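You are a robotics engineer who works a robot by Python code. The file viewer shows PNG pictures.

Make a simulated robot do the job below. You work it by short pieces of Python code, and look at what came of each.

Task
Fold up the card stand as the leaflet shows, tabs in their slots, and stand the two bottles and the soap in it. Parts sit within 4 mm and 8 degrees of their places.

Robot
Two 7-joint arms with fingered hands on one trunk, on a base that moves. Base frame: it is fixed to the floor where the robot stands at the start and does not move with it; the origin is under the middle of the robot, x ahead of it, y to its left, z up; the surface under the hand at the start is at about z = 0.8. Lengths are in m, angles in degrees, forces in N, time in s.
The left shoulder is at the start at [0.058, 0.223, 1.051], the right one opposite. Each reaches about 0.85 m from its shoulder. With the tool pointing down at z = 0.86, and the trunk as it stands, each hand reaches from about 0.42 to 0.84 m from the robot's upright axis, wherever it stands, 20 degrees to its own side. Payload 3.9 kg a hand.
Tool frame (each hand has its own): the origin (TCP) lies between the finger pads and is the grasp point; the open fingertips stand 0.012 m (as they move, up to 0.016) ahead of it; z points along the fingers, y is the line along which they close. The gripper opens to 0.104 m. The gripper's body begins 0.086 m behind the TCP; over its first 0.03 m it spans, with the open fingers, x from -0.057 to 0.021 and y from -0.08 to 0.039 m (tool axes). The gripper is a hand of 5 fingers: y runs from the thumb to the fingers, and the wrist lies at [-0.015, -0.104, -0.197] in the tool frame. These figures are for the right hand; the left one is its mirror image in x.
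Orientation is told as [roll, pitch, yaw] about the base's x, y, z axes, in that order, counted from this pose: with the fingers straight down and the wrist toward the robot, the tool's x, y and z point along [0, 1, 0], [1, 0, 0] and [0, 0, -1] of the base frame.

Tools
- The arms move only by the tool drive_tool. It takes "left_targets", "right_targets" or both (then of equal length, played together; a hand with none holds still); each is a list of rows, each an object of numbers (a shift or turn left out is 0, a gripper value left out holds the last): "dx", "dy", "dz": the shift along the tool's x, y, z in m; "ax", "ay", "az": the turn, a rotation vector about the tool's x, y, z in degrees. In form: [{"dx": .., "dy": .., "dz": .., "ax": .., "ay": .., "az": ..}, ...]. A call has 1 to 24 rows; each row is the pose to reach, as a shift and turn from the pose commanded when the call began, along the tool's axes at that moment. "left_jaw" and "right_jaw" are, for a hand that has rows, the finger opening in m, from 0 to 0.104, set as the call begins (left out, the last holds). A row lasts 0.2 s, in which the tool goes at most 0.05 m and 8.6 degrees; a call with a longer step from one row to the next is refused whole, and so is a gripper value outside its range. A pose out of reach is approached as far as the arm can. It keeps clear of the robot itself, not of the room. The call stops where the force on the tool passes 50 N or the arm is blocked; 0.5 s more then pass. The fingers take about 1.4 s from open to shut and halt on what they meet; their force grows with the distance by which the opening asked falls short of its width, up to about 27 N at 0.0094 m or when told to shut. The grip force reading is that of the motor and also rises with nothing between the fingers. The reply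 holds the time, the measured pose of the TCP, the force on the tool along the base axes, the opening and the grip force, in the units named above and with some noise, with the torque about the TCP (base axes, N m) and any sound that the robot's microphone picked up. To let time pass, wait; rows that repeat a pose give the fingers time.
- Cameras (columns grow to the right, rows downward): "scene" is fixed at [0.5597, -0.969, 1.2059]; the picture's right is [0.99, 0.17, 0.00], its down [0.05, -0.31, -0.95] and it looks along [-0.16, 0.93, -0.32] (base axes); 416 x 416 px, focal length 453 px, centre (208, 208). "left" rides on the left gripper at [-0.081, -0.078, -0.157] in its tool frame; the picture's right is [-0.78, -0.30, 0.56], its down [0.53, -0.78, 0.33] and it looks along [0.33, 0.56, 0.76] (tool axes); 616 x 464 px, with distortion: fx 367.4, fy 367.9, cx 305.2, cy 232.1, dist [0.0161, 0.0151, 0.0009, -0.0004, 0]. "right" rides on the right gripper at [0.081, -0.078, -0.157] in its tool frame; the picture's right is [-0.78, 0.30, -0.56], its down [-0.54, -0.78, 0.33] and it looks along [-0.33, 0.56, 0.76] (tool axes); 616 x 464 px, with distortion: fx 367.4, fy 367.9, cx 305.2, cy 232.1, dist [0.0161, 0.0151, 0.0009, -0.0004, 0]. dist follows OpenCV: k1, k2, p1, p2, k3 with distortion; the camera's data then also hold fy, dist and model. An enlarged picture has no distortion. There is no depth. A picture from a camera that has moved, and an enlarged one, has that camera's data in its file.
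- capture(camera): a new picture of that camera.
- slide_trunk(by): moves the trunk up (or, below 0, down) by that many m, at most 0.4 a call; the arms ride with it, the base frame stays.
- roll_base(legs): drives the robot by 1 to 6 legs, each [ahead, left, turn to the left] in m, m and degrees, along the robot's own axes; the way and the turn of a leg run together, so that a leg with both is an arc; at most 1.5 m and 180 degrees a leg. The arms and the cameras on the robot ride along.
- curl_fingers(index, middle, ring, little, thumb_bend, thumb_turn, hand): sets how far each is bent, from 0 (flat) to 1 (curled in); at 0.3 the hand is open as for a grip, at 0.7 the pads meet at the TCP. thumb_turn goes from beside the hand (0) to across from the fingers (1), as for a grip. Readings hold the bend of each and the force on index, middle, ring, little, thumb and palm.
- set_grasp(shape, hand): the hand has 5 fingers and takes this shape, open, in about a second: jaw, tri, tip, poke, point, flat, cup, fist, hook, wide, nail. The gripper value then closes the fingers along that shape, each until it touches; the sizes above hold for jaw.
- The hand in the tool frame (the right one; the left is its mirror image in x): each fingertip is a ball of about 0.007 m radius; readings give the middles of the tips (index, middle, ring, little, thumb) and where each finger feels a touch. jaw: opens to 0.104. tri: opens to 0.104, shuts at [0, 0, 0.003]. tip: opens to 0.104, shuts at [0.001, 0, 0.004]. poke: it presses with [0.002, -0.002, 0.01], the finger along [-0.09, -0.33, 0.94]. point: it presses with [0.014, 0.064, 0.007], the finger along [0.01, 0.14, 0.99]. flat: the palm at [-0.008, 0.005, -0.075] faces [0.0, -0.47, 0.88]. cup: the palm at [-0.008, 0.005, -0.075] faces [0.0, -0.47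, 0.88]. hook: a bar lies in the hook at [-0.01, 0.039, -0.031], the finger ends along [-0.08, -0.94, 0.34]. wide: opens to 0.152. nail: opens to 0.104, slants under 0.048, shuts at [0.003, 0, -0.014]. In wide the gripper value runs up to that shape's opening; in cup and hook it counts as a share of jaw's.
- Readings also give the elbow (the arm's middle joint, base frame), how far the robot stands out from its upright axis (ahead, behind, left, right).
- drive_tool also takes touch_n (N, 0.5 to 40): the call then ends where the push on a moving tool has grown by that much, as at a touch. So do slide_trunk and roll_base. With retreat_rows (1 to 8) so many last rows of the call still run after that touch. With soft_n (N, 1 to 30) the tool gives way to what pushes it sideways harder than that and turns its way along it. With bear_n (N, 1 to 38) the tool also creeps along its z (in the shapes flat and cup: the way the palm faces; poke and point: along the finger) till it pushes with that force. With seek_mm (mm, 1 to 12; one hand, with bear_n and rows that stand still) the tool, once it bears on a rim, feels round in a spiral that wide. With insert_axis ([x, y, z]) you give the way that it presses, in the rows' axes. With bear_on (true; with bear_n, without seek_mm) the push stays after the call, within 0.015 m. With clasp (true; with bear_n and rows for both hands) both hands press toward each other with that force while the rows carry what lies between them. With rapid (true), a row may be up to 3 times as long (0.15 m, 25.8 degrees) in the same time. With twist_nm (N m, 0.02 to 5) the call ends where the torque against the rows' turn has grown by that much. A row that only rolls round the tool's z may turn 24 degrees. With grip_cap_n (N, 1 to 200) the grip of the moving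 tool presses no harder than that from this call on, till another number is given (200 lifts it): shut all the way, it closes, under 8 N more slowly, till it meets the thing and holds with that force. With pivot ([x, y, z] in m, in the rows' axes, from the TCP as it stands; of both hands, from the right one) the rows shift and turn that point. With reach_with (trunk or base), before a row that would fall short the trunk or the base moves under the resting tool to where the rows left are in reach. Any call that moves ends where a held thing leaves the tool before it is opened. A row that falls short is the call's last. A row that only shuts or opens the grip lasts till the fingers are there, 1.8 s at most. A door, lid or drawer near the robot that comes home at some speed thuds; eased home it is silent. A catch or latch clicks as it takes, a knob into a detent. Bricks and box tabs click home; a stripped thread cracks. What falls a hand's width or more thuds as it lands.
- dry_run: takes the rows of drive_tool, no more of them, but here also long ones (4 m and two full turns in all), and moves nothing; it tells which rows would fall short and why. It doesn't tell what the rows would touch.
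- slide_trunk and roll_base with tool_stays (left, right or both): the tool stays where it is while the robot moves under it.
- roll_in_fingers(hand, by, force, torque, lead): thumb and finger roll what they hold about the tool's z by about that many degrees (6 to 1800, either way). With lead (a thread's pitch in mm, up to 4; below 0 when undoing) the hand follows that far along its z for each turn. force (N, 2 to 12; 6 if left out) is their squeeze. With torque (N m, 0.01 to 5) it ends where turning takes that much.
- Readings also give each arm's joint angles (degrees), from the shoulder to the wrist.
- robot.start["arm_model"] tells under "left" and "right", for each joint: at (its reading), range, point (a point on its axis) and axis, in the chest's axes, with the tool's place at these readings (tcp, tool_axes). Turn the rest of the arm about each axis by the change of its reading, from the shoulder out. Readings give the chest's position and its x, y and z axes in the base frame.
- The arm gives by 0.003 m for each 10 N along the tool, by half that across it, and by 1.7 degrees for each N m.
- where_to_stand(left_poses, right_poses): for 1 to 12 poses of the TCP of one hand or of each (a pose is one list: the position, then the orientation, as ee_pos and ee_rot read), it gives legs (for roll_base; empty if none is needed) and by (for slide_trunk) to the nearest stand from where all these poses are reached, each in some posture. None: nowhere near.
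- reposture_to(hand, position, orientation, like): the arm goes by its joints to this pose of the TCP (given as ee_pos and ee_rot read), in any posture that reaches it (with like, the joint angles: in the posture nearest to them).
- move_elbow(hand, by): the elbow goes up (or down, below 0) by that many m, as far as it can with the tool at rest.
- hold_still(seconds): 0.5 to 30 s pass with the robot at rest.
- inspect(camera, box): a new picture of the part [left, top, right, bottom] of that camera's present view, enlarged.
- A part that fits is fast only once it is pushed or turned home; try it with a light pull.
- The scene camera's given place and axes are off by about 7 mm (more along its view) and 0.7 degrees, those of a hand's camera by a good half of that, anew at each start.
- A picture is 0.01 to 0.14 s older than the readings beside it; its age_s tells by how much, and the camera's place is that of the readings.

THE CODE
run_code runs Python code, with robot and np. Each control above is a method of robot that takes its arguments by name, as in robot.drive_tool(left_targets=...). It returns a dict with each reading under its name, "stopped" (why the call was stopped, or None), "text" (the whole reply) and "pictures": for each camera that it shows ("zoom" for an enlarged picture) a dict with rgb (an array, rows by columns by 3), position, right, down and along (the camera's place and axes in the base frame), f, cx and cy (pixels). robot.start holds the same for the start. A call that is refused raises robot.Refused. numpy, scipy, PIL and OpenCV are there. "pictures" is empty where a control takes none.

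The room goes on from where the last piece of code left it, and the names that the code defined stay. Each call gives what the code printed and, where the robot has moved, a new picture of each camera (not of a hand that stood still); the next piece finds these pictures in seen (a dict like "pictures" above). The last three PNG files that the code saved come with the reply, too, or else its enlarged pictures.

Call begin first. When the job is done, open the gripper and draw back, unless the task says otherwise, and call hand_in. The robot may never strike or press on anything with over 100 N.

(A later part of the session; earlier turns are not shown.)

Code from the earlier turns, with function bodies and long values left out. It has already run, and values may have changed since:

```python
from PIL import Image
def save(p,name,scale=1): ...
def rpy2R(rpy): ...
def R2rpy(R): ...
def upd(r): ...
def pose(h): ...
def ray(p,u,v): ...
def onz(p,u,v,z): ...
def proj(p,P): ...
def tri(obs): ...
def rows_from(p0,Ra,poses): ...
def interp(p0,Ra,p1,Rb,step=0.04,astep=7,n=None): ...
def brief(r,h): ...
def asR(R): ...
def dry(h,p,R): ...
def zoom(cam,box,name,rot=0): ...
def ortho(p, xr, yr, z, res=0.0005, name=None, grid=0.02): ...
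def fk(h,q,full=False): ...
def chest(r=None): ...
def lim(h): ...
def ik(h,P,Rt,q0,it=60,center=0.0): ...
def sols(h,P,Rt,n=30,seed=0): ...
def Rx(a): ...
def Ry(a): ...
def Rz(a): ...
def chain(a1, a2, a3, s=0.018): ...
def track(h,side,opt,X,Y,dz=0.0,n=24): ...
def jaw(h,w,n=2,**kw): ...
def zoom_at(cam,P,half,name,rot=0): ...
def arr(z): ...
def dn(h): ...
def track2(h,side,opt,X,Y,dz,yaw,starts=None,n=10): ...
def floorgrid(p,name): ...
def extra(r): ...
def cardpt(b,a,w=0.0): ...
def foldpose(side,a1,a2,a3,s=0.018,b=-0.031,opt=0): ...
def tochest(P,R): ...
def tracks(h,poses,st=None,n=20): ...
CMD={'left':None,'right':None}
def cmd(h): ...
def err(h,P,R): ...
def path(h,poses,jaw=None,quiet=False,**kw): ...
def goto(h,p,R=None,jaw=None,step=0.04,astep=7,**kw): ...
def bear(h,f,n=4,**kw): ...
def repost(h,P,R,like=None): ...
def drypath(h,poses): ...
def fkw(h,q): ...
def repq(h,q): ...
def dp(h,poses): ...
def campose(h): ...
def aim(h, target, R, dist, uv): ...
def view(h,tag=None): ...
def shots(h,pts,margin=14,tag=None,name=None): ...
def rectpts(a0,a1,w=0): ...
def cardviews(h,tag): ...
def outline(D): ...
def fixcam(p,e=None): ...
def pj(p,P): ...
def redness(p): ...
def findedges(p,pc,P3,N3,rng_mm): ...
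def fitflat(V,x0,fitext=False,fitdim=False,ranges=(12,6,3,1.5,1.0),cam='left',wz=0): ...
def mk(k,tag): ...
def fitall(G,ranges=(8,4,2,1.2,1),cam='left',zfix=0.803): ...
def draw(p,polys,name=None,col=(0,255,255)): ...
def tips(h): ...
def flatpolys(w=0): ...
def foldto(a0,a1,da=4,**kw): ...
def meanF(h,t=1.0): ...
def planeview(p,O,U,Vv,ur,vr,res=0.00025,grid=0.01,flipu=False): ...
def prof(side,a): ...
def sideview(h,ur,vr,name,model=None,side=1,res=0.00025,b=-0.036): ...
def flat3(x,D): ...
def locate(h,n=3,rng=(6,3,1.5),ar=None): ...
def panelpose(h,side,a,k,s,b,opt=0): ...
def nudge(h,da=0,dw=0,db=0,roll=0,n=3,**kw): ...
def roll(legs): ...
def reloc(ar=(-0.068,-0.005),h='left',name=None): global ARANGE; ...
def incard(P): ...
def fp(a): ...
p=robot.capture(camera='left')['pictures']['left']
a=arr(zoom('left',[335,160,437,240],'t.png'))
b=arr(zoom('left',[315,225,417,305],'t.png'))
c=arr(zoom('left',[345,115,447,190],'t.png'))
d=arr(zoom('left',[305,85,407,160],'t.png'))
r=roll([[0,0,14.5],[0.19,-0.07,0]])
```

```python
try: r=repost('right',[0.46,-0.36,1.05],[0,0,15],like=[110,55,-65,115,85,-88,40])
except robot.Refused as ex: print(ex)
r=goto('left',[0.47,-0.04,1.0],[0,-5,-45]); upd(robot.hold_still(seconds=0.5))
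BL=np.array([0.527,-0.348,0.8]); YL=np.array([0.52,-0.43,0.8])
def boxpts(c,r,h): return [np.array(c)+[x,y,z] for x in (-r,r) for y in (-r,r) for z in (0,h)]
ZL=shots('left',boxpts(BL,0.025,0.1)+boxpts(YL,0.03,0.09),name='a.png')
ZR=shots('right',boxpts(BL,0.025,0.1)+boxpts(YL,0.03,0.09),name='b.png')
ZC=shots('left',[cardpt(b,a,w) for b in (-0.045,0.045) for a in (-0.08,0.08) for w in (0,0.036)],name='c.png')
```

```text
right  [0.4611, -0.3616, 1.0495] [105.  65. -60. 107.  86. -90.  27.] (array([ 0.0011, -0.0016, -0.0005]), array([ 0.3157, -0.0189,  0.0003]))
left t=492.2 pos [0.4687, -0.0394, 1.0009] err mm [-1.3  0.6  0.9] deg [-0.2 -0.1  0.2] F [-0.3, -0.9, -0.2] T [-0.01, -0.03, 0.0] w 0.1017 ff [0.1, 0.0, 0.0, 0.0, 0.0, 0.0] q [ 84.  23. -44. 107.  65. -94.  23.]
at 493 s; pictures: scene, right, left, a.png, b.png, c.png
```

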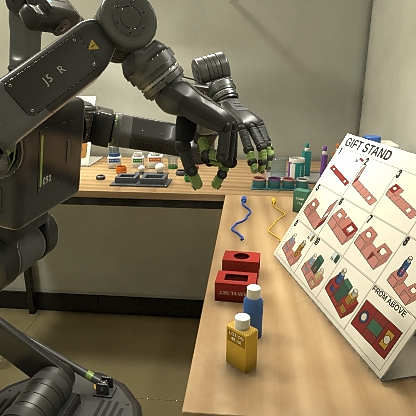

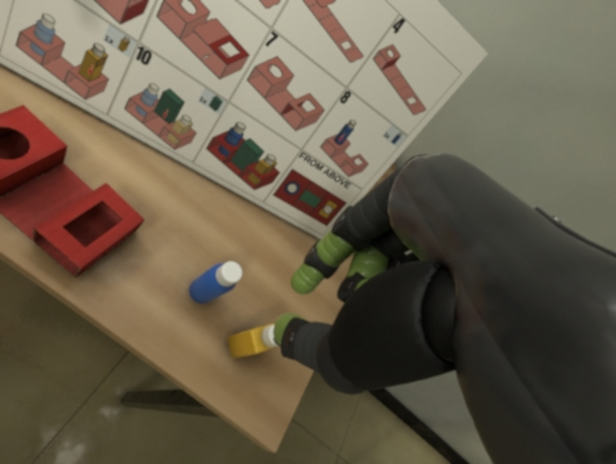

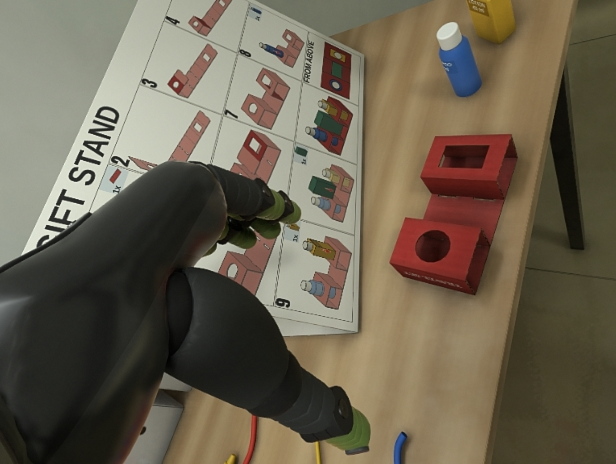

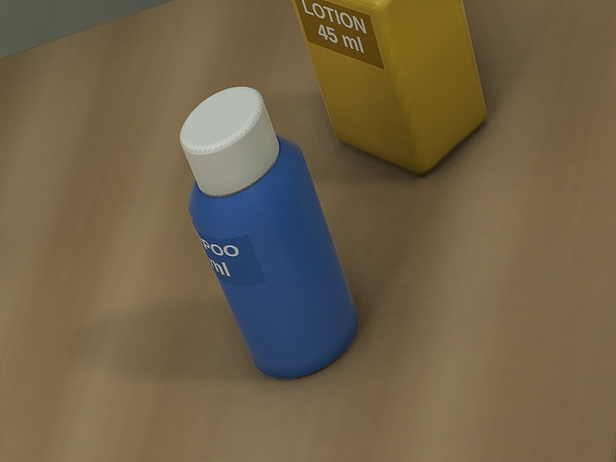

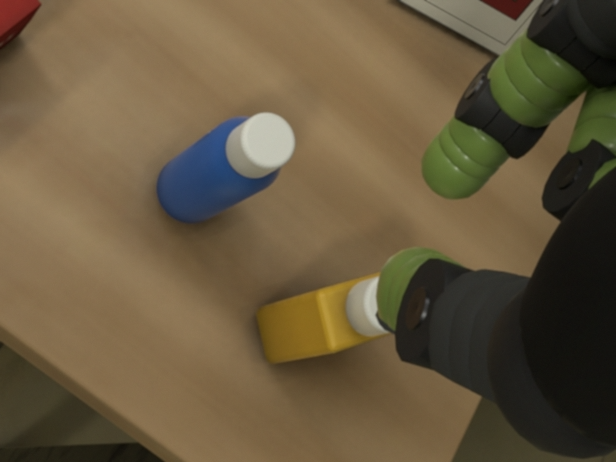

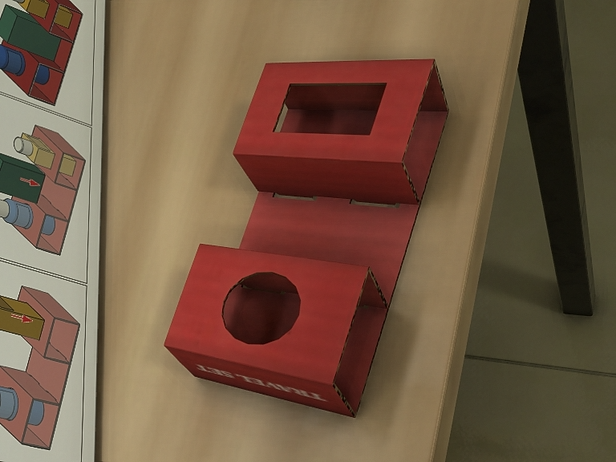

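```python
zl,zr,zc=fixcam(ZL),fixcam(ZR),fixcam(ZC)
capB,res=tri([(zl,222,119),(zr,269,140)]); print('blue cap top',capB,res)
for uv in [(244,140),(294,140),(269,113),(269,167)]: print(onz(zr,*uv,capB[2])-capB)
for uv in [(157,190),(190,222)]: print('blue base rim',onz(zr,*uv,0.803)-capB)
for uv in [(256,365),(358,330),(295,378)]: print('blue base rim L',onz(zl,*uv,0.803)-capB)
for uv in [(338,141),(422,175),(486,122)]: print('yellow base',onz(zl,*uv,0.802))
def standfit(zc,uvB,uvA,z=0.8388):
    PB=np.array([onz(zc,*uv,z) for uv in uvB]); PA=np.array([onz(zc,*uv,z) for uv in uvA])
    print('B',PB.mean(0),[round(float(np.linalg.norm(PB[i]-PB[i-1]))*1000,1) for i in range(4)]); print('A',PA.mean(0),[round(float(np.linalg.norm(PA[i]-PA[i-1]))*1000,1) for i in range(4)])
    d=PA.mean(0)-PB.mean(0); print('dist',np.linalg.norm(d),'yaw',np.degrees(np.arctan2(-d[0],d[1]))); return PA,PB
PA,PB=standfit(zc,[(265,63),(435,59),(402,162),(233,153)],[(199,244),(369,266),(331,385),(164,345)])
print('base near corners',onz(zc,354,416,0.801),onz(zc,449,110,0.801))
print('window',[onz(zc,*uv,0.8388) for uv in [(289,83),(387,83),(371,135),(274,132)]])
```

```text
blue cap top [ 0.5316 -0.3495  0.8802] [0.00017676310433031755, 0.0001767631043301435]
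[-0.0072  0.0068  0.    ]
[ 0.0071 -0.007   0.    ]
[0.0076 0.0068 0.    ]
[-0.0079 -0.0067  0.    ]
blue base rim [-0.0136  0.0104 -0.0772]
blue base rim [-0.0137 -0.009  -0.0772]
blue base rim L [ 0.0095  0.0136 -0.0772]
blue base rim L [-0.0173  0.0044 -0.0772]
blue base rim L [-0.0039  0.0198 -0.0772]
yellow base [ 0.5418 -0.4217  0.802 ]
yellow base [ 0.512  -0.4016  0.802 ]
yellow base [ 0.4989 -0.418   0.802 ]
B [ 0.4903 -0.2284  0.8388] [48.2, 72.1, 48.0, 71.5]
A [ 0.4897 -0.1339  0.8388] [48.5, 71.8, 49.2, 70.8]
dist 0.09449833239956675 yaw 0.36161280635163623
base near corners [ 0.4546 -0.1087  0.801 ] [ 0.455  -0.2527  0.801 ]
window [array([ 0.5116, -0.2413,  0.8388]), array([ 0.4698, -0.2412,  0.8388]), array([ 0.4693, -0.2162,  0.8388]), array([ 0.5104, -0.2158,  0.8388])]
at 493 s; pictures: none, as the robot has not moved
```

```python
CARD=dict(c=np.array([0.4905,-0.1807]),yaw=0.3,z=0.8028)
r=goto('left',[0.47,0.09,1.02],[0,-5,-45])
r=jaw('right',0.026,grip_cap_n=200)
for a in (-0.029,0.028):
    P=cardpt(0.001,a,0.036+0.0125); R=rpy2R([0,0,0.3])
    r=goto('right',P+[0,0,0.07],R)
    r=goto('right',P+[0,0,0.003],R,step=0.012)
    r=bear('right',5,10); print('sound:',extra(r))
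    p0,Ra=pose('right')
    r=goto('right',p0+[0,0,0.012],Ra,step=0.003)
    r=goto('right',P+[0,0,0.07],R)
```

```text
left t=493.9 pos [0.4697, 0.0915, 1.0181] err mm [-0.3  1.5 -1.9] deg [-0.2 -0.1 -0. ] F [-0.3, 0.6, -0.1] T [0.01, -0.06, -0.02] w 0.1017 ff [0.1, 0.0, 0.0, 0.0, 0.0, 0.0] q [ 80.  39. -33. 108.  77. -96.  10.]
right t=497.7 pos [0.4928, -0.2104, 0.9219] err mm [ 1.1 -0.7  0.6] deg [0.2 0.2 0.2] F [-0.2, 0.1, -0.2] T [0.0, 0.0, -0.02] w 0.0231 ff [0.0, 0.0, 0.1, 0.0, 0.1, 0.0] q [ 96.  44. -73. 114.  59. -90.  66.]
right t=499.3 pos [0.4923, -0.2091, 0.8546] err mm [0.6 0.6 0.3] deg [0.2 0.2 0.2] F [0.3, -0.9, -0.3] T [0.02, 0.0, -0.01] w 0.0231 ff [0.0, 0.0, 0.1, 0.0, 0.0, 0.1] q [ 89.  45. -78. 116.  51. -84.  69.]
right t=501.9 stop None pos [0.4913, -0.2094, 0.85] rot [0.2, 0.2, 0.5] F [-1.2, 1.4, 3.1] w 0.0254 gf 4.8 ff [0.0, 0.0, 0.0, 0.0, 3.3, 0.0]
sound: 
right t=503.3 pos [0.4927, -0.2103, 0.8598] err mm [ 1.4 -0.9 -2.2] deg [-0.  -0.  -0.1] F [0.1, -0.3, 1.1] T [0.02, -0.02, 0.01] w 0.0268 ff [0.0, 0.0, 0.0, 0.0, 0.1, 0.0] q [ 90.  45. -77. 116.  52. -85.  69.]
right t=504.3 pos [0.4924, -0.2098, 0.9188] err mm [ 0.7 -0.1 -2.5] deg [-0.3 -0.2 -0.4] F [-0.1, -0.3, -0.1] T [0.01, 0.0, 0.0] w 0.0268 ff [0.0, 0.0, 0.0, 0.0, 0.1, 0.0] q [ 96.  43. -73. 115.  58. -91.  67.]
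right t=505.1 pos [0.4909, -0.1528, 0.9188] err mm [-0.5 -0.1 -2.5] deg [-0.3 -0.2 -0.4] F [-0.8, 0.2, -0.8] T [0.01, 0.01, -0.01] w 0.0268 ff [0.0, 0.1, 0.0, 0.0, 0.0, 0.1] q [ 97.  34. -75. 112.  56. -94.  73.]
right t=506.8 pos [0.4908, -0.1528, 0.8516] err mm [-0.6 -0.1 -2.7] deg [-0.3 -0.2 -0.4] F [0.4, 0.3, -0.1] T [0.01, 0.0, 0.0] w 0.0268 ff [0.1, 0.0, 0.0, 0.0, 0.0, 0.0] q [ 90.  35. -80. 113.  48. -89.  75.]
right t=509.1 stop None pos [0.4915, -0.1523, 0.8494] rot [-0.2, -0.5, -0.1] F [0.2, 0.3, 3.5] w 0.0266 gf 0.0 ff [3.5, 0.0, 0.0, 0.0, 0.1, 0.0]
sound: 
right t=510.6 pos [0.4917, -0.1521, 0.8612] err mm [ 0.2  0.2 -0.2] deg [-0.2  0.3 -0. ] F [-0.6, 0.1, 0.4] T [0.04, 0.0, 0.01] w 0.0265 ff [0.1, 0.0, 0.1, 0.1, 0.0, 0.0] q [ 91.  35. -79. 113.  49. -90.  75.]
right t=511.5 pos [0.492, -0.1519, 0.9202] err mm [ 0.6  0.8 -1.1] deg [-0.1  0.3  0.5] F [0.3, 0.0, -0.1] T [0.04, -0.02, 0.0] w 0.0265 ff [0.0, 0.1, 0.1, 0.0, 0.0, 0.0] q [ 96.  34. -74. 111.  57. -94.  71.]
at 512 s; pictures: scene, right, left
```

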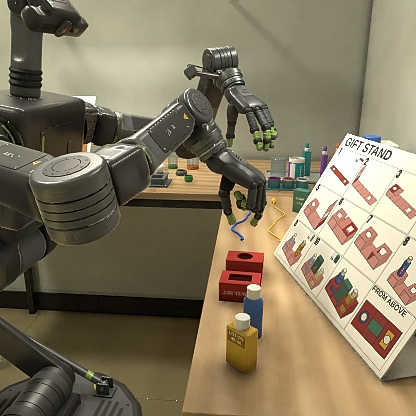

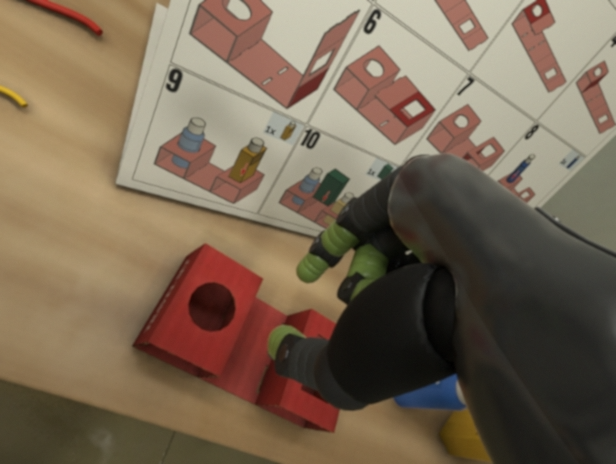

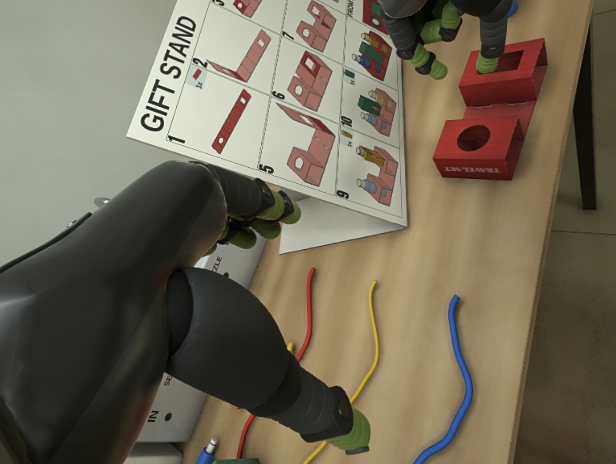

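```python
r=goto('right',[0.47,-0.33,1.0],[0,0,15])
r=goto('left',[0.47,-0.04,1.0],[0,-5,-45]); upd(robot.hold_still(seconds=0.5))
ZC=shots('left',[cardpt(b,a,w) for b in (-0.04,0.055) for a in (-0.08,0.08) for w in (0,0.036)],name='c.png')
r=goto('left',[0.39,-0.10,0.90],[0,-50,-10]); upd(robot.hold_still(seconds=0.5))
ZC2=shots('left',[cardpt(b,a,w) for b in (-0.04,0.055) for a in (-0.08,0.08) for w in (0,0.036)],name='b.png')
```

```text
right t=513.6 pos [0.4708, -0.3298, 0.9995] err mm [ 0.8  0.2 -0.5] deg [0.2 0.1 0.2] F [0.6, 0.6, -0.1] T [0.01, 0.01, 0.01] w 0.0265 ff [0.0, 0.0, 0.0, 0.0, 0.0, 0.0] q [ 98.  63. -61. 111.  80. -85.  32.]
left t=515.4 pos [0.4713, -0.0396, 1.0001] err mm [1.3 0.4 0.1] deg [-0.1 -0.   0.1] F [0.0, 0.2, 0.6] T [-0.03, -0.05, 0.0] w 0.1017 ff [0.0, 0.1, 0.1, 0.0, 0.0, 0.0] q [ 84.  22. -44. 106.  65. -94.  23.]
left t=518.3 pos [0.3897, -0.1003, 0.8998] err mm [-0.3 -0.3 -0.2] deg [-0.2  0.1  0.2] F [0.2, 0.1, -0.1] T [-0.04, 0.01, 0.01] w 0.1017 ff [0.0, 0.0, 0.0, 0.0, 0.0, 0.0] q [  56.   15.  -83.  134.  -37. -100.   67.]
at 519 s; pictures: scene, right, left, c.png, b.png
```

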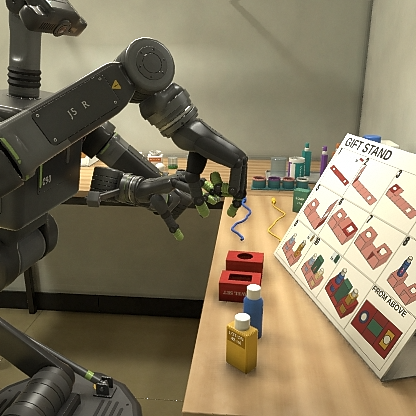

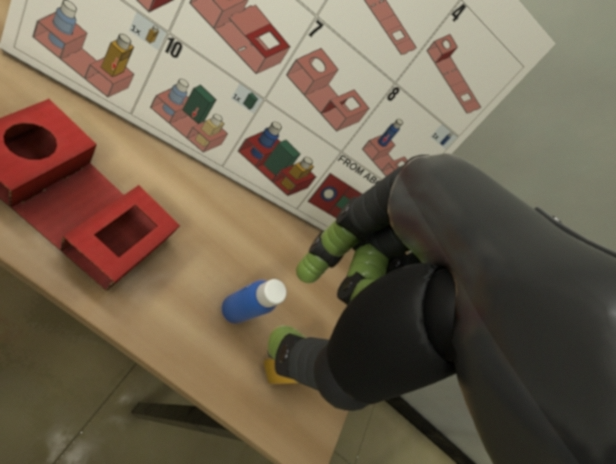

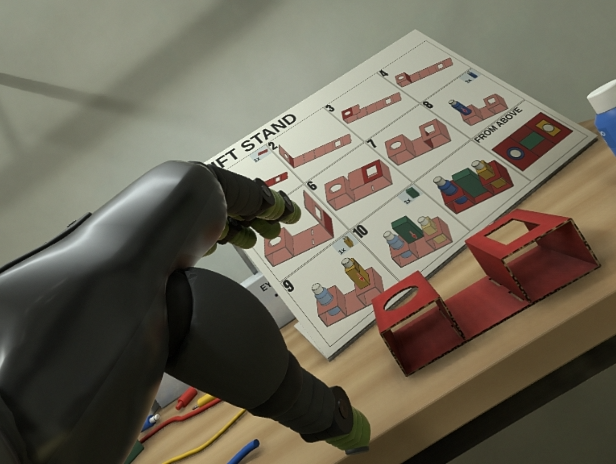

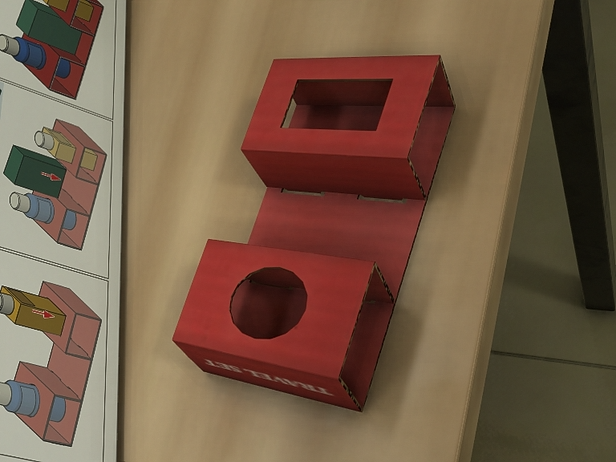

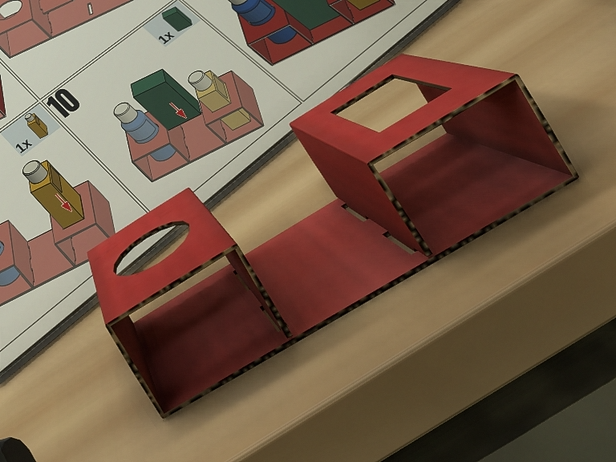

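```python
zc=fixcam(ZC)
PA,PB=standfit(zc,[(273,59),(440,55),(409,157),(242,149)],[(208,240),(374,262),(338,378),(172,340)])
print('base near corners',onz(zc,362,410,0.801),onz(zc,456,106,0.801))
print('window',np.mean([onz(zc,*uv,0.8388) for uv in [(297,79),(394,79),(377,131),(281,128)]],0))
print('hole',np.mean([onz(zc,*uv,0.8388) for uv in [(230,306),(308,299),(273,267),(263,339)]],0))
r=goto('left',[0.42,-0.02,0.99],[0,-25,-25])
r=goto('left',[0.45,0.08,1.02],[0,-10,-45])
HOLE=PA.mean(0)
r=upd(robot.set_grasp(shape='tri',hand='right')); r=jaw('right',0.045); print(r['right_fingertips'])
for y0,y1 in [(55,-62),(70,-47),(85,-32)]:
    dp('right',[(capB+[0,0,0.06],rpy2R([0,0,y0])),(capB+[0,0,-0.004],rpy2R([0,0,y0])),(capB+[0,0,0.07],rpy2R([0,0,y0])),(np.r_[HOLE[:2],0.95],rpy2R([0,0,y1])),(np.r_[HOLE[:2],0.875],rpy2R([0,0,y1]))])
```

```text
B [ 0.4978 -0.229   0.8388] [48.3, 71.8, 47.8, 71.3]
A [ 0.497  -0.1345  0.8388] [48.2, 71.1, 48.1, 71.1]
dist 0.09450410736265168 yaw 0.49620051135325854
base near corners [ 0.4615 -0.1097  0.801 ] [ 0.4626 -0.2531  0.801 ]
window [ 0.4979 -0.2291  0.8388]
hole [ 0.4968 -0.1348  0.8388]
left t=520.3 pos [0.4203, -0.0199, 0.9905] err mm [0.3 0.1 0.5] deg [-0.1  0.  -0. ] F [-0.1, -1.0, 0.2] T [0.0, 0.01, 0.02] w 0.1017 ff [0.0, 0.1, 0.0, 0.1, 0.1, 0.1] q [ 72.  27. -42. 137.  36. -98.  48.]
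left t=521.5 pos [0.4502, 0.0794, 1.0204] err mm [ 0.2 -0.6  0.4] deg [-0.1  0.1 -0.3] F [0.8, -0.2, 0.5] T [0.02, 0.0, 0.01] w 0.1017 ff [0.0, 0.0, 0.0, 0.0, 0.0, 0.1] q [ 76.  39. -28. 115.  76. -94.  14.]
[[0.0095, 0.0289, 0.0044], [-0.0093, 0.0297, 0.004], [-0.0242, -0.0073, -0.0549], [-0.0358, -0.0072, -0.0614], [0.0006, -0.0298, 0.0024]]
every row is in reach
right fingertips at the last pose, as now bent (base frame): [[0.518, -0.156, 0.87], [0.503, -0.165, 0.87], [0.471, -0.14, 0.929], [0.461, -0.145, 0.935], [0.482, -0.108, 0.871]]
every row is in reach
right fingertips at the last pose, as now bent (base frame): [[0.523, -0.15, 0.869], [0.511, -0.163, 0.87], [0.474, -0.147, 0.929], [0.465, -0.154, 0.935], [0.476, -0.113, 0.871]]
every row is in reach
right fingertips at the last pose, as now bent (base frame): [[0.526, -0.142, 0.869], [0.517, -0.158, 0.87], [0.478, -0.152, 0.929], [0.471, -0.161, 0.935], [0.471, -0.119, 0.871]]
at 524 s; pictures: scene, right, left
```

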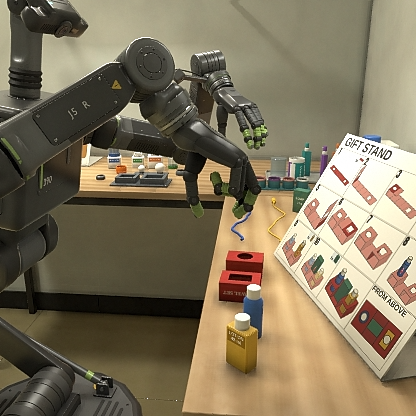

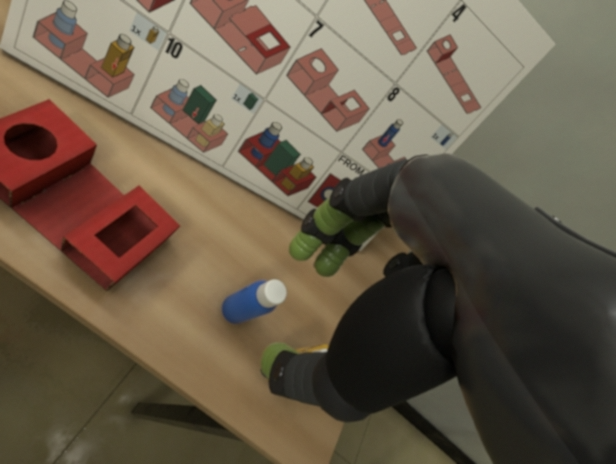

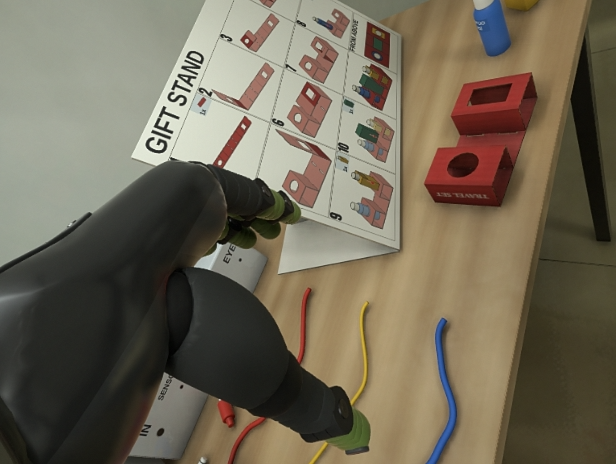

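```python
CARD=dict(c=np.array([0.4975,-0.1814]),yaw=0.45,z=0.8028)
r=jaw('right',0.04)
Rg=rpy2R([0,0,70]); Pg=np.r_[capB[:2],0.876]-Rg@[0,0.001,0]
r=goto('right',Pg+[0,0,0.07],Rg)
r=goto('right',Pg+[0,0,0.025],Rg,step=0.012); upd(robot.hold_still(seconds=0.5))
def circ(c,r,n=24): return [np.array(c)+[r*np.cos(t),r*np.sin(t),0] for t in np.linspace(0,2*np.pi,n+1)]
z=shots('right',boxpts(np.r_[capB[:2],0.8],0.03,0.1)); draw(z,[circ(capB,0.0102),circ(np.r_[capB[:2],0.803],0.015)],'a.png')
r=goto('right',Pg,Rg,step=0.006,touch_n=3)
zoom_at('scene',Pg,36,'b.png');
```

```text
right t=527.1 pos [0.5307, -0.3503, 0.9448] err mm [-0.6  0.2 -1.2] deg [0.2 0.6 0.2] F [-0.2, 0.4, -0.7] T [0.04, 0.01, 0.03] w 0.0409 ff [0.0, 0.1, 0.1, 0.0, 0.1, 0.0] q [ 91.  52. -59.  75. 106. -87. -45.]
right t=528.3 pos [0.5324, -0.3515, 0.8981] err mm [ 1.1 -1.  -2.9] deg [0.3 0.4 0. ] F [-0.5, -0.2, -0.2] T [0.03, -0.03, 0.0] w 0.0409 ff [0.0, 0.1, 0.0, 0.1, 0.0, 0.1] q [ 85.  53. -59.  77. 105. -82. -48.]
right t=530.2 pos [0.5327, -0.3509, 0.8749] err mm [ 1.4 -0.4 -1.1] deg [0.3 0.4 0. ] F [0.0, 0.4, -0.6] T [0.0, 0.02, -0.02] w 0.0409 ff [0.1, 0.1, 0.1, 0.0, 0.0, 0.0] q [ 84.  54. -62.  77. 106. -79. -49.]
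at 530 s; pictures: scene, right, a.png, b.png
```

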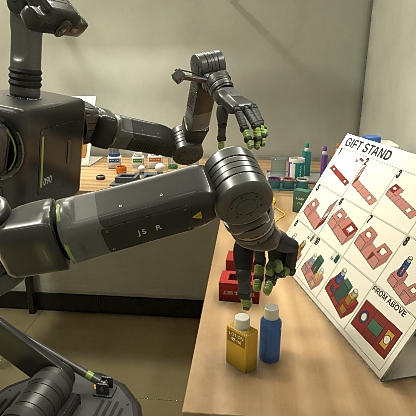

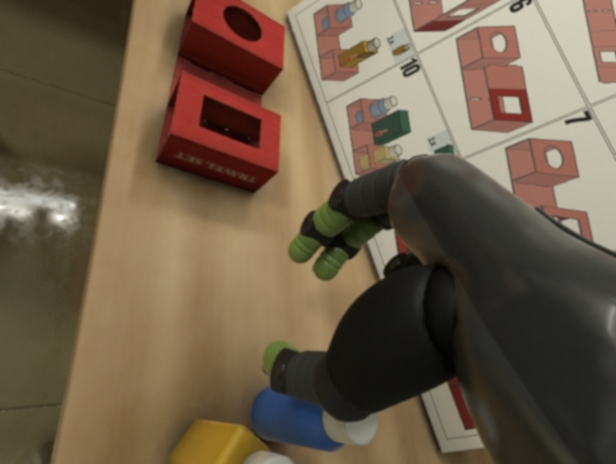

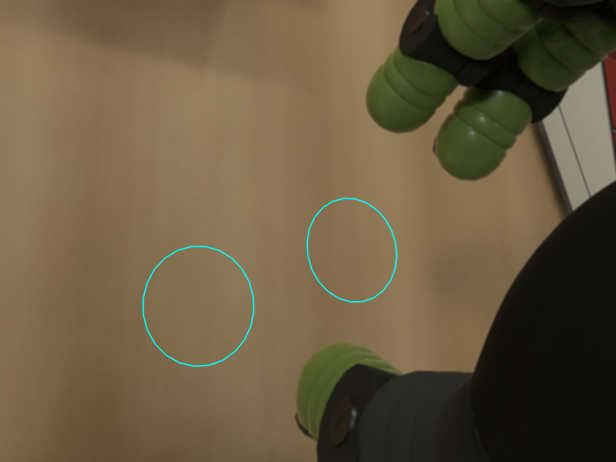

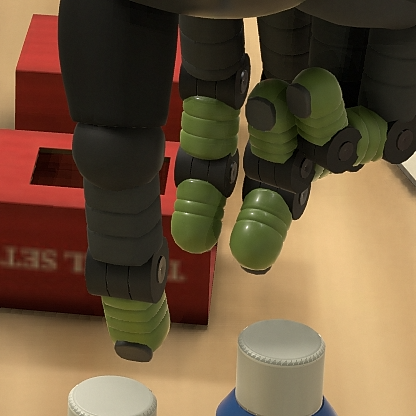

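```python
r=goto('right',Pg+[0,0,0.10],Rg,step=0.015)
r=goto('right',[0.53,-0.46,1.0],[0,0,45]); upd(robot.hold_still(seconds=0.5))
BL=np.array([0.562,-0.42,0.8])
ZR=shots('right',boxpts(BL,0.03,0.1)+boxpts(YL,0.03,0.09),name='b.png')
ZS2=dict(zoom('scene',[205,285,305,385],'c.png'),cam='scene')
r=goto('left',[0.47,-0.12,1.02],[0,-12,-45]); upd(robot.hold_still(seconds=0.5))
ZL=shots('left',boxpts(BL,0.03,0.1)+boxpts(YL,0.03,0.09),name='a.png')
```

```text
right t=532.0 pos [0.5314, -0.3506, 0.9747] err mm [ 0.1 -0.1 -1.3] deg [0.3 0.4 0. ] F [-0.5, -0.4, -0.8] T [0.0, 0.06, -0.01] w 0.0409 ff [0.0, 0.1, 0.1, 0.0, 0.1, 0.0] q [ 94.  50. -58.  73. 106. -90. -44.]
right t=533.5 pos [0.533, -0.4605, 0.998] err mm [ 3.  -0.5 -2. ] deg [0.2 0.5 0.4] F [0.0, -0.3, -0.2] T [0.0, 0.0, -0.02] w 0.0409 ff [0.1, 0.0, 0.0, 0.0, 0.0, 0.1] q [ 98.  60. -58.  71. 100. -88. -33.]
left t=535.8 pos [0.4695, -0.1176, 1.0222] err mm [-0.5  2.4  2.2] deg [0.  0.  0.1] F [1.3, -0.9, -0.4] T [-0.02, -0.03, -0.02] w 0.1017 ff [0.0, 0.1, 0.1, 0.0, 0.0, 0.1] q [ 86.  12. -46. 105.  56. -91.  28.]
at 536 s; pictures: scene, right, left, b.png, c.png, a.png
```

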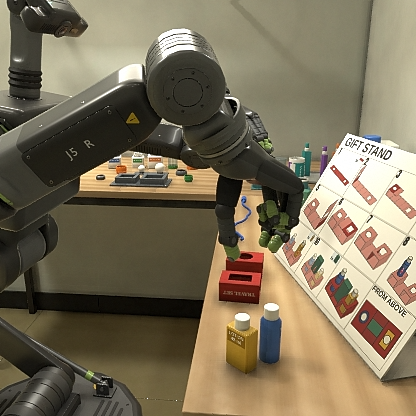

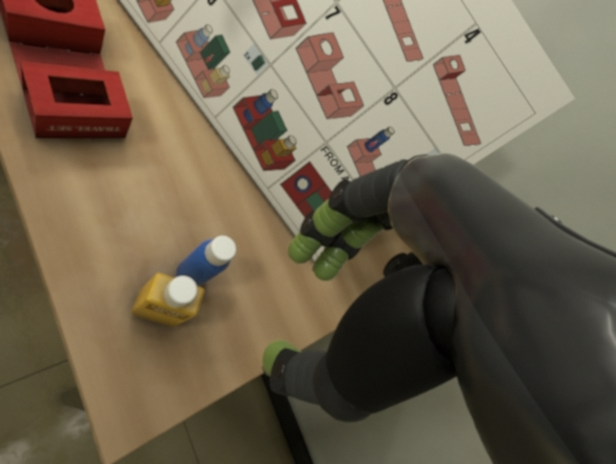

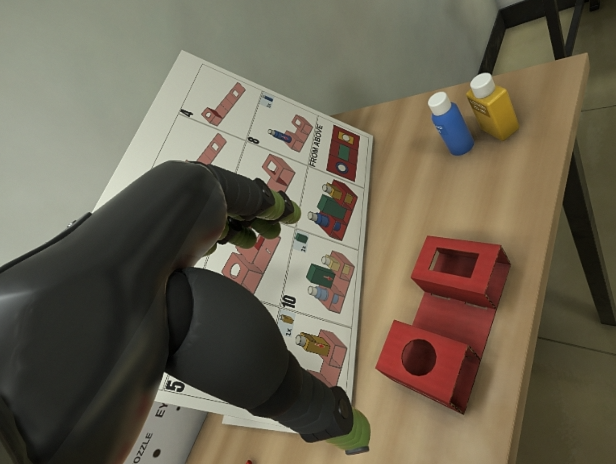

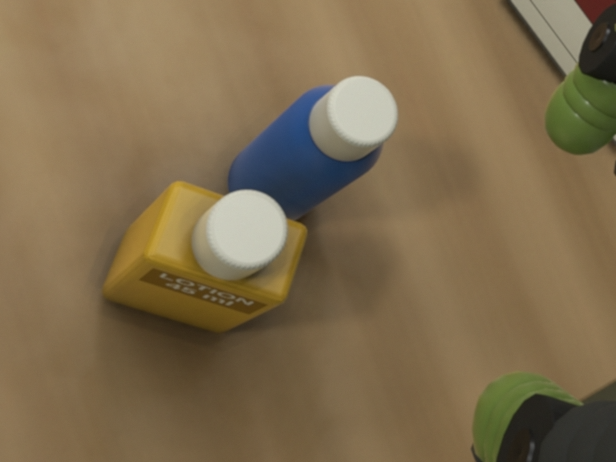

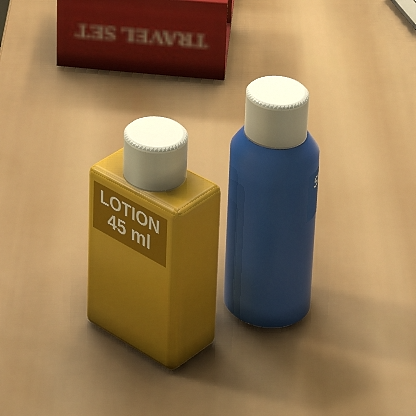

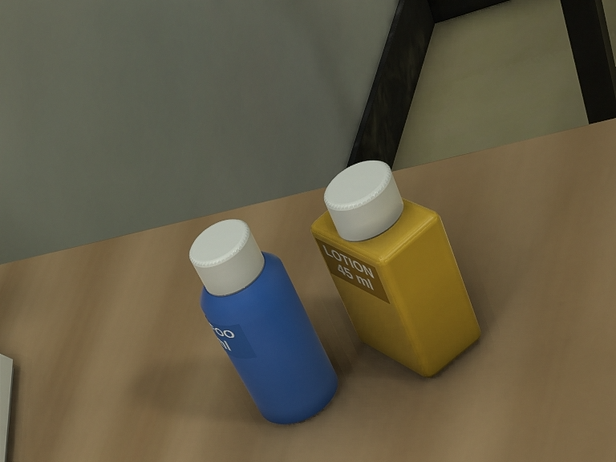

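```python
zl,zr=fixcam(ZL),fixcam(ZR)
capB,res=tri([(zl,220,243),(zr,362,111)]); print('blue',capB,res)
capY,res=tri([(zl,358,185),(zr,247,229)]); print('yellow',capY,res)
for uv in [(208,229),(287,229)]: print(onz(zr,*uv,capY[2])-capY)
for zz in (0.858,0.861):
    c=np.array([onz(zr,*uv,zz) for uv in [(176,180),(309,226),(282,303),(143,256)]]); print(zz,c.mean(0),[round(float(np.linalg.norm(c[i]-c[i-1]))*1000,1) for i in range(4)],np.degrees(np.arctan2(*(c[1]+c[2]-c[0]-c[3])[1::-1])))
print(tri([(zl,439,212),(zr,143,256)]),tri([(zl,376,264),(zr,176,180)]))
d=capY-capB; print(np.linalg.norm(d[:2]),np.degrees(np.arctan2(d[1],d[0])))
```

```text
blue [ 0.558  -0.4002  0.8839] [0.00039925841082068286, 0.00039925841082076715]
yellow [ 0.5197 -0.4234  0.878 ] [0.0002966461861899855, 0.00029664618619003596]
[-0.0092  0.0027  0.    ]
[ 0.0105 -0.0027  0.    ]
0.858 [ 0.5214 -0.4228  0.858 ] [22.3, 39.1, 23.3, 39.2] -35.031141986340174
0.861 [ 0.5204 -0.4231  0.861 ] [22.1, 38.7, 23.1, 38.8] -35.03114198634026
(array([ 0.4973, -0.4212,  0.863 ]), [7.351095517625529e-05, 7.35109551762606e-05]) (array([ 0.5115, -0.4031,  0.8617]), [0.000612214433232286, 0.0006122144332321841])
0.0447873959712663 -148.7799397839106
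at 536 s; pictures: none, as the robot has not moved
```

```python
capB[2]=0.882
r=goto('left',[0.46,0.02,1.02],[0,-10,-45])
Rg=rpy2R([0,0,92]); Pg=np.r_[capB[:2],0.878]-Rg@[0,0.001,0]
CMD['right']=None
dp('right',[(Pg+[0,0,0.08],Rg),(Pg,Rg),(Pg+[0,0,0.08],Rg),(np.r_[HOLE[:2],0.95],rpy2R([0,0,-25])),(np.r_[HOLE[:2],0.875],rpy2R([0,0,-25]))])
r=goto('right',Pg+[0,0,0.08],Rg)
r=goto('right',Pg+[0,0,0.028],Rg,step=0.012); upd(robot.hold_still(seconds=0.5))
z=shots('right',boxpts(np.r_[capB[:2],0.8],0.03,0.1)); draw(z,[circ(capB,0.0102),circ(np.r_[capB[:2],0.803],0.015)],'a.png')
zoom_at('scene',Pg,40,'b.png');
```

```text
left t=537.5 pos [0.4606, 0.0218, 1.0207] err mm [0.6 1.8 0.7] deg [ 0.2 -0.1  0.1] F [0.6, 0.8, -0.5] T [-0.03, -0.01, 0.01] w 0.1017 ff [0.0, 0.0, 0.1, 0.0, 0.0, 0.0] q [ 80.  31. -34. 113.  70. -94.  19.]
every row is in reach
right fingertips at the last pose, as now bent (base frame): [[0.527, -0.139, 0.871], [0.518, -0.154, 0.871], [0.48, -0.154, 0.93], [0.475, -0.164, 0.937], [0.472, -0.123, 0.872]]
right t=539.3 pos [0.5584, -0.4007, 0.9575] err mm [ 0.4  0.5 -0.5] deg [ 0.1  0.2 -0.1] F [-0.2, 1.1, -0.2] T [0.02, 0.02, -0.02] w 0.0409 ff [0.0, 0.0, 0.0, 0.0, 0.1, 0.1] q [ 100.   40.  -61.   42.  106. -107.  -81.]
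right t=540.7 pos [0.5563, -0.4016, 0.9073] err mm [-1.7 -0.4  1.3] deg [ 0.1  0.2 -0.2] F [-1.0, -0.8, -0.2] T [0.02, 0.01, -0.03] w 0.0409 ff [0.1, 0.1, 0.1, 0.0, 0.1, 0.0] q [  93.   41.  -60.   46.  106. -103.  -82.]
at 541 s; pictures: scene, right, left, a.png, b.png
```

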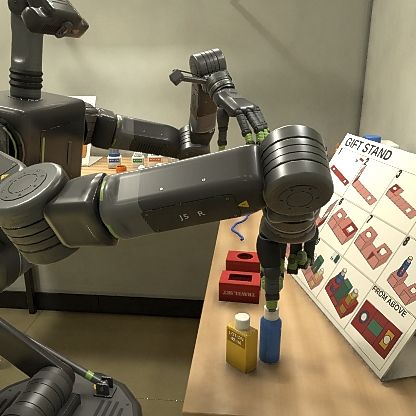

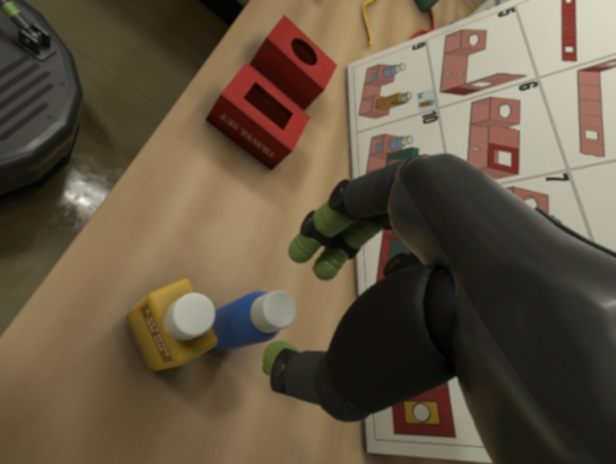

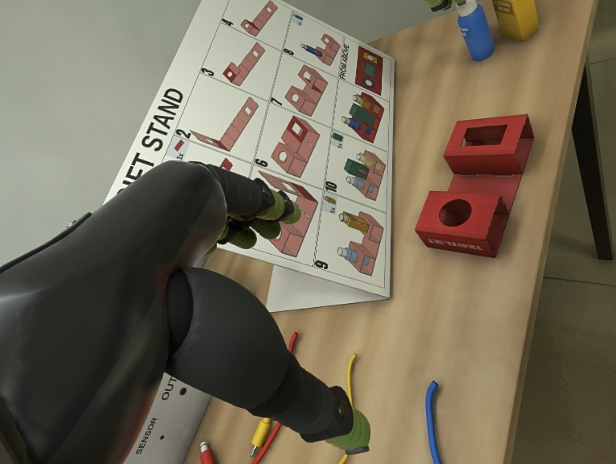

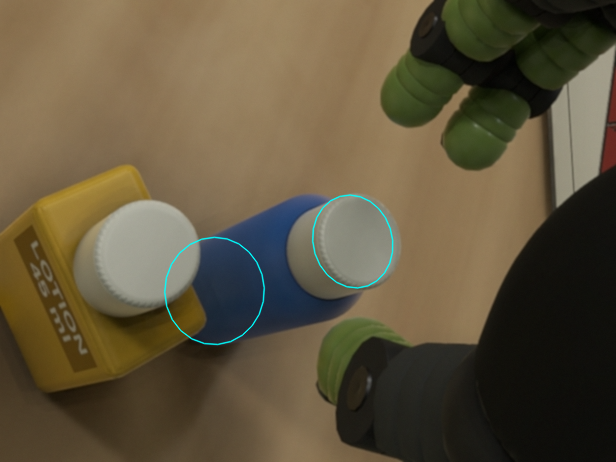

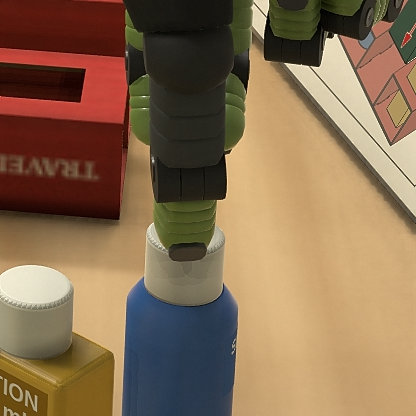

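```python
Pg=Pg+[0.001,0,0.0005]
r=goto('right',Pg,Rg,step=0.006,touch_n=3)
r=jaw('right',0.024,n=2); r=jaw('right',0.0,n=3,grip_cap_n=12); meanF('right',0.5); print(r['right_grip_width'],r['right_finger forces'],r['right_fingertips'])
zoom_at('scene',Pg-[0,0,0.02],45,'a.png')
r=goto('right',Pg+[0,0,0.015],Rg,step=0.004)
r=goto('right',Pg+[0.0,0.005,0.11],Rg,step=0.015); meanF('right',1)
```

```text
right t=542.9 pos [0.5587, -0.4022, 0.8797] err mm [-0.3 -1.   1.2] deg [ 0.1  0.2 -0.2] F [-0.3, -0.1, 0.1] T [-0.01, 0.01, 0.02] w 0.0409 ff [0.0, 0.1, 0.0, 0.1, 0.0, 0.0] q [  91.   42.  -62.   46.  107. -100.  -84.]
meanF [0.2, -0.45, 0.15] T [0.01, -0.01, 0.0] touch [[0.0063, 0.0101, 0.0043], [-0.0054, 0.0098, 0.0044], None, None, [0.0004, -0.0089, 0.0034]] other [-0.19, 0.23, -0.11] 
0.0124 [3.7, 5.9, 0.0, 0.0, 8.6, 0.1] [[0.0085, 0.0135, 0.0046], [-0.0079, 0.014, 0.0044], [-0.0254, -0.0075, -0.0596], [-0.0354, -0.0067, -0.0653], [0.0004, -0.0148, 0.0024]]
right t=547.5 pos [0.5589, -0.4021, 0.8938] err mm [-0.1 -0.9  0.3] deg [ 0.1  0.2 -0.2] F [0.0, -0.3, -0.3] T [0.0, 0.03, -0.03] w 0.0128 ff [5.0, 6.7, 0.0, 0.1, 11.7, 0.1] q [  92.   42.  -62.   46.  107. -101.  -83.]
right t=549.3 pos [0.5605, -0.3956, 0.9896] err mm [1.5 0.6 1.1] deg [-0.1  0.1 -0.2] F [0.2, 0.1, -0.2] T [-0.02, -0.03, 0.01] w 0.0128 ff [5.2, 6.7, 0.1, 0.0, 11.6, 0.0] q [ 103.   37.  -60.   39.  105. -110.  -79.]
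meanF [-0.01, -0.13, -0.57] T [0.01, 0.04, 0.0] touch [[0.0056, 0.0105, 0.0039], [-0.0065, 0.0097, 0.0035], None, None, [-0.0002, -0.0093, 0.0029]] other [0.07, 0.03, 0.07]
at 550 s; pictures: scene, right, a.png
```

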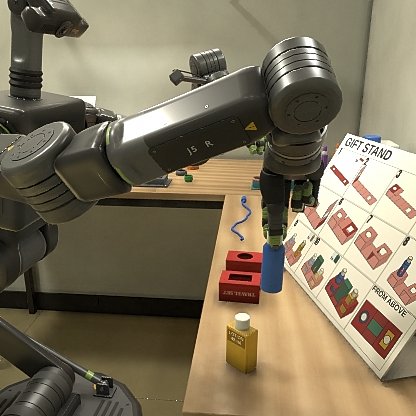

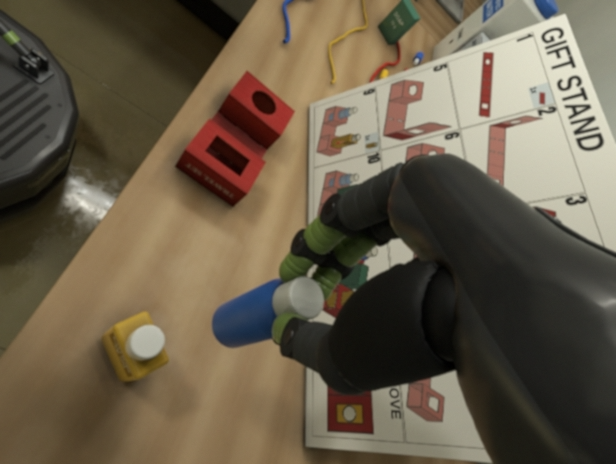

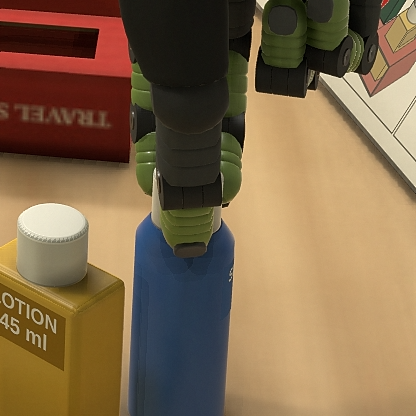

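```python
r=goto('left',[0.47,0.10,0.96],[0,-25,-50])
Rp=rpy2R([0,0,-25]); Pp=np.r_[HOLE[:2],0.93]-Rp@[0,0.001,0]
r=goto('right',[0.52,-0.28,0.99],[0,0,35],step=0.03,astep=6)
r=goto('right',Pp+[0,0,0.04],Rp,step=0.03,astep=6)
r=goto('right',Pp,Rp,step=0.01); upd(robot.hold_still(seconds=0.5))
ZL=shots('left',boxpts(np.r_[HOLE[:2],0.82],0.04,0.12),margin=4,name='a.png')
ZR=shots('right',boxpts(np.r_[HOLE[:2],0.83],0.03,0.1),margin=4,name='b.png')
ZS=dict(zoom_at('scene',np.r_[HOLE[:2],0.87],36,'c.png'),cam='scene')
```

```text
left t=551.5 pos [0.4699, 0.1016, 0.9599] err mm [-0.1  1.6 -0.1] deg [ 0.2 -0.2  0.4] F [0.4, 0.8, -0.2] T [0.01, 0.03, -0.02] w 0.1017 ff [0.1, 0.1, 0.0, 0.0, 0.0, 0.1] q [ 52.  46. -17. 118.  78. -70.  -4.]
right t=554.3 pos [0.5199, -0.2798, 0.99] err mm [-0.1  0.2  0. ] deg [-0.1 -0.2 -0. ] F [-1.2, 1.2, -0.8] T [-0.03, 0.01, -0.01] w 0.0128 ff [5.6, 7.0, 0.0, 0.0, 11.6, 0.1] q [ 99.  53. -64.  98.  86. -78.  10.]
right t=557.7 pos [0.4951, -0.1342, 0.9699] err mm [-1.  -0.1 -0.1] deg [-0.3 -0.2 -0. ] F [0.5, -0.2, -0.9] T [-0.02, 0.0, 0.02] w 0.0123 ff [5.5, 7.1, 0.0, 0.1, 10.8, 0.0] q [ 111.   23.  -84.  102.   66. -106.   97.]
right t=559.1 pos [0.4965, -0.1337, 0.93] err mm [0.4 0.4 0. ] deg [-0.3 -0.2  0.1] F [-0.1, 0.2, -1.0] T [-0.01, -0.02, 0.0] w 0.0125 ff [6.1, 7.1, 0.0, 0.0, 11.7, 0.0] q [ 110.   24.  -90.  104.   64. -101.  101.]
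at 560 s; pictures: scene, right, left, a.png, b.png, c.png
```

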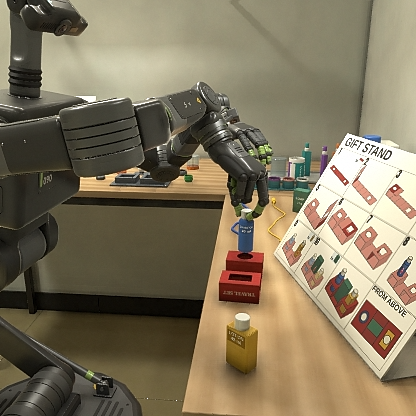

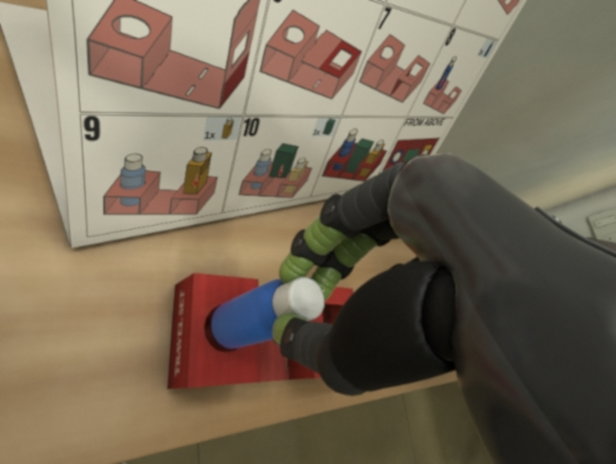

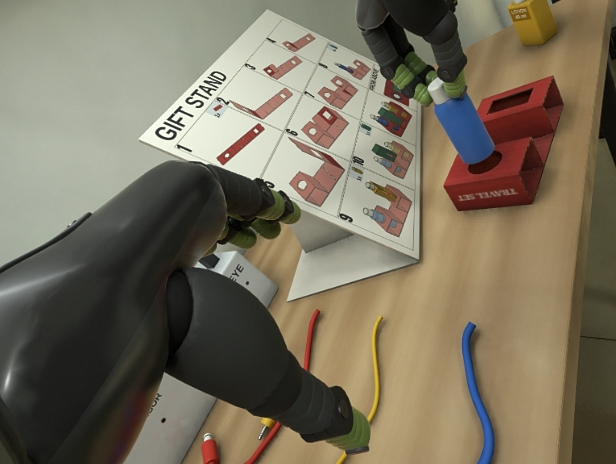

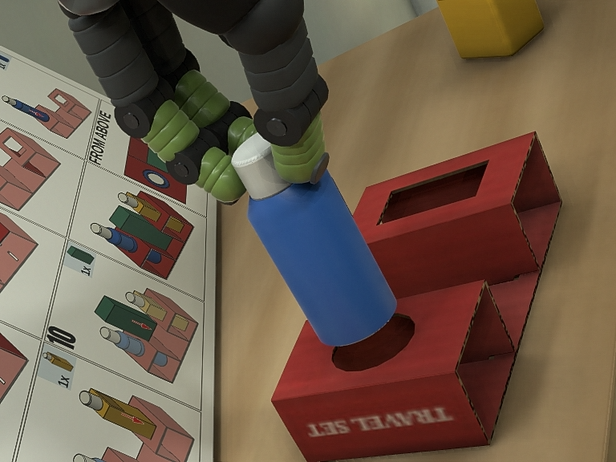

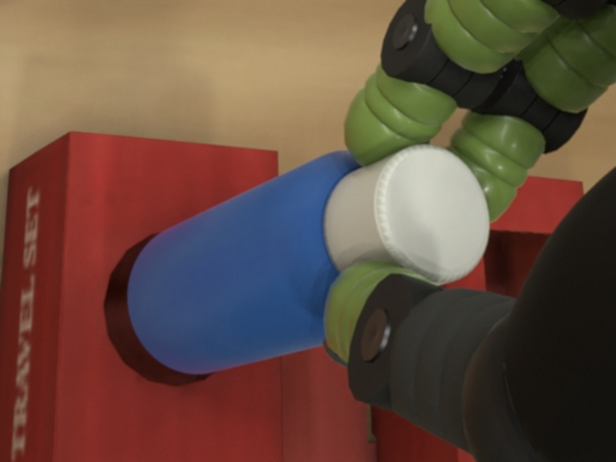

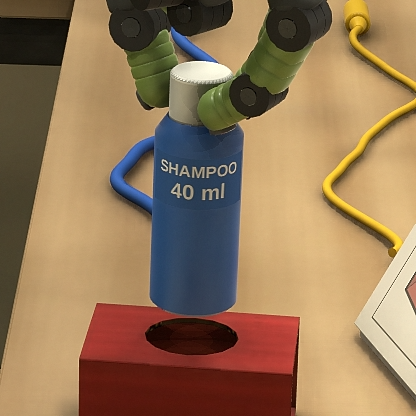

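```python
def circfit(P):
    P=np.array(P)[:,:2]; A=np.c_[2*P,np.ones(len(P))]; s=np.linalg.lstsq(A,(P**2).sum(1),rcond=None)[0]; return s[:2],np.sqrt(s[2]+s[:2]@s[:2])
zr=fixcam(ZR); zl=fixcam(ZL)
print('hole R',circfit([onz(zr,*uv,0.8388) for uv in [(156,234),(126,251),(110,277),(105,305),(110,340),(135,372),(176,385),(205,378)]]))
print('bottle R',circfit([onz(zr,*uv,0.8535) for uv in [(155,240),(135,265),(127,298),(133,330),(155,358),(180,372),(203,373)]]))
print('hole L',circfit([onz(zl,*uv,0.8388) for uv in [(332,353),(338,366),(355,371),(380,365),(403,349),(414,332),(412,320),(397,313)]]))
print('bottle L',circfit([onz(zl,*uv,0.8525) for uv in [(320,338),(332,346),(352,344),(375,334),(392,319),(397,306)]]))
```

```text
hole R (array([ 0.4965, -0.134 ]), np.float64(0.01610613540261418))
bottle R (array([ 0.496 , -0.1318]), np.float64(0.01462293144419207))
hole L (array([ 0.4957, -0.1339]), np.float64(0.015872249077644892))
bottle L (array([ 0.4954, -0.1323]), np.float64(0.014712364836491045))
at 560 s; pictures: none, as the robot has not moved
```

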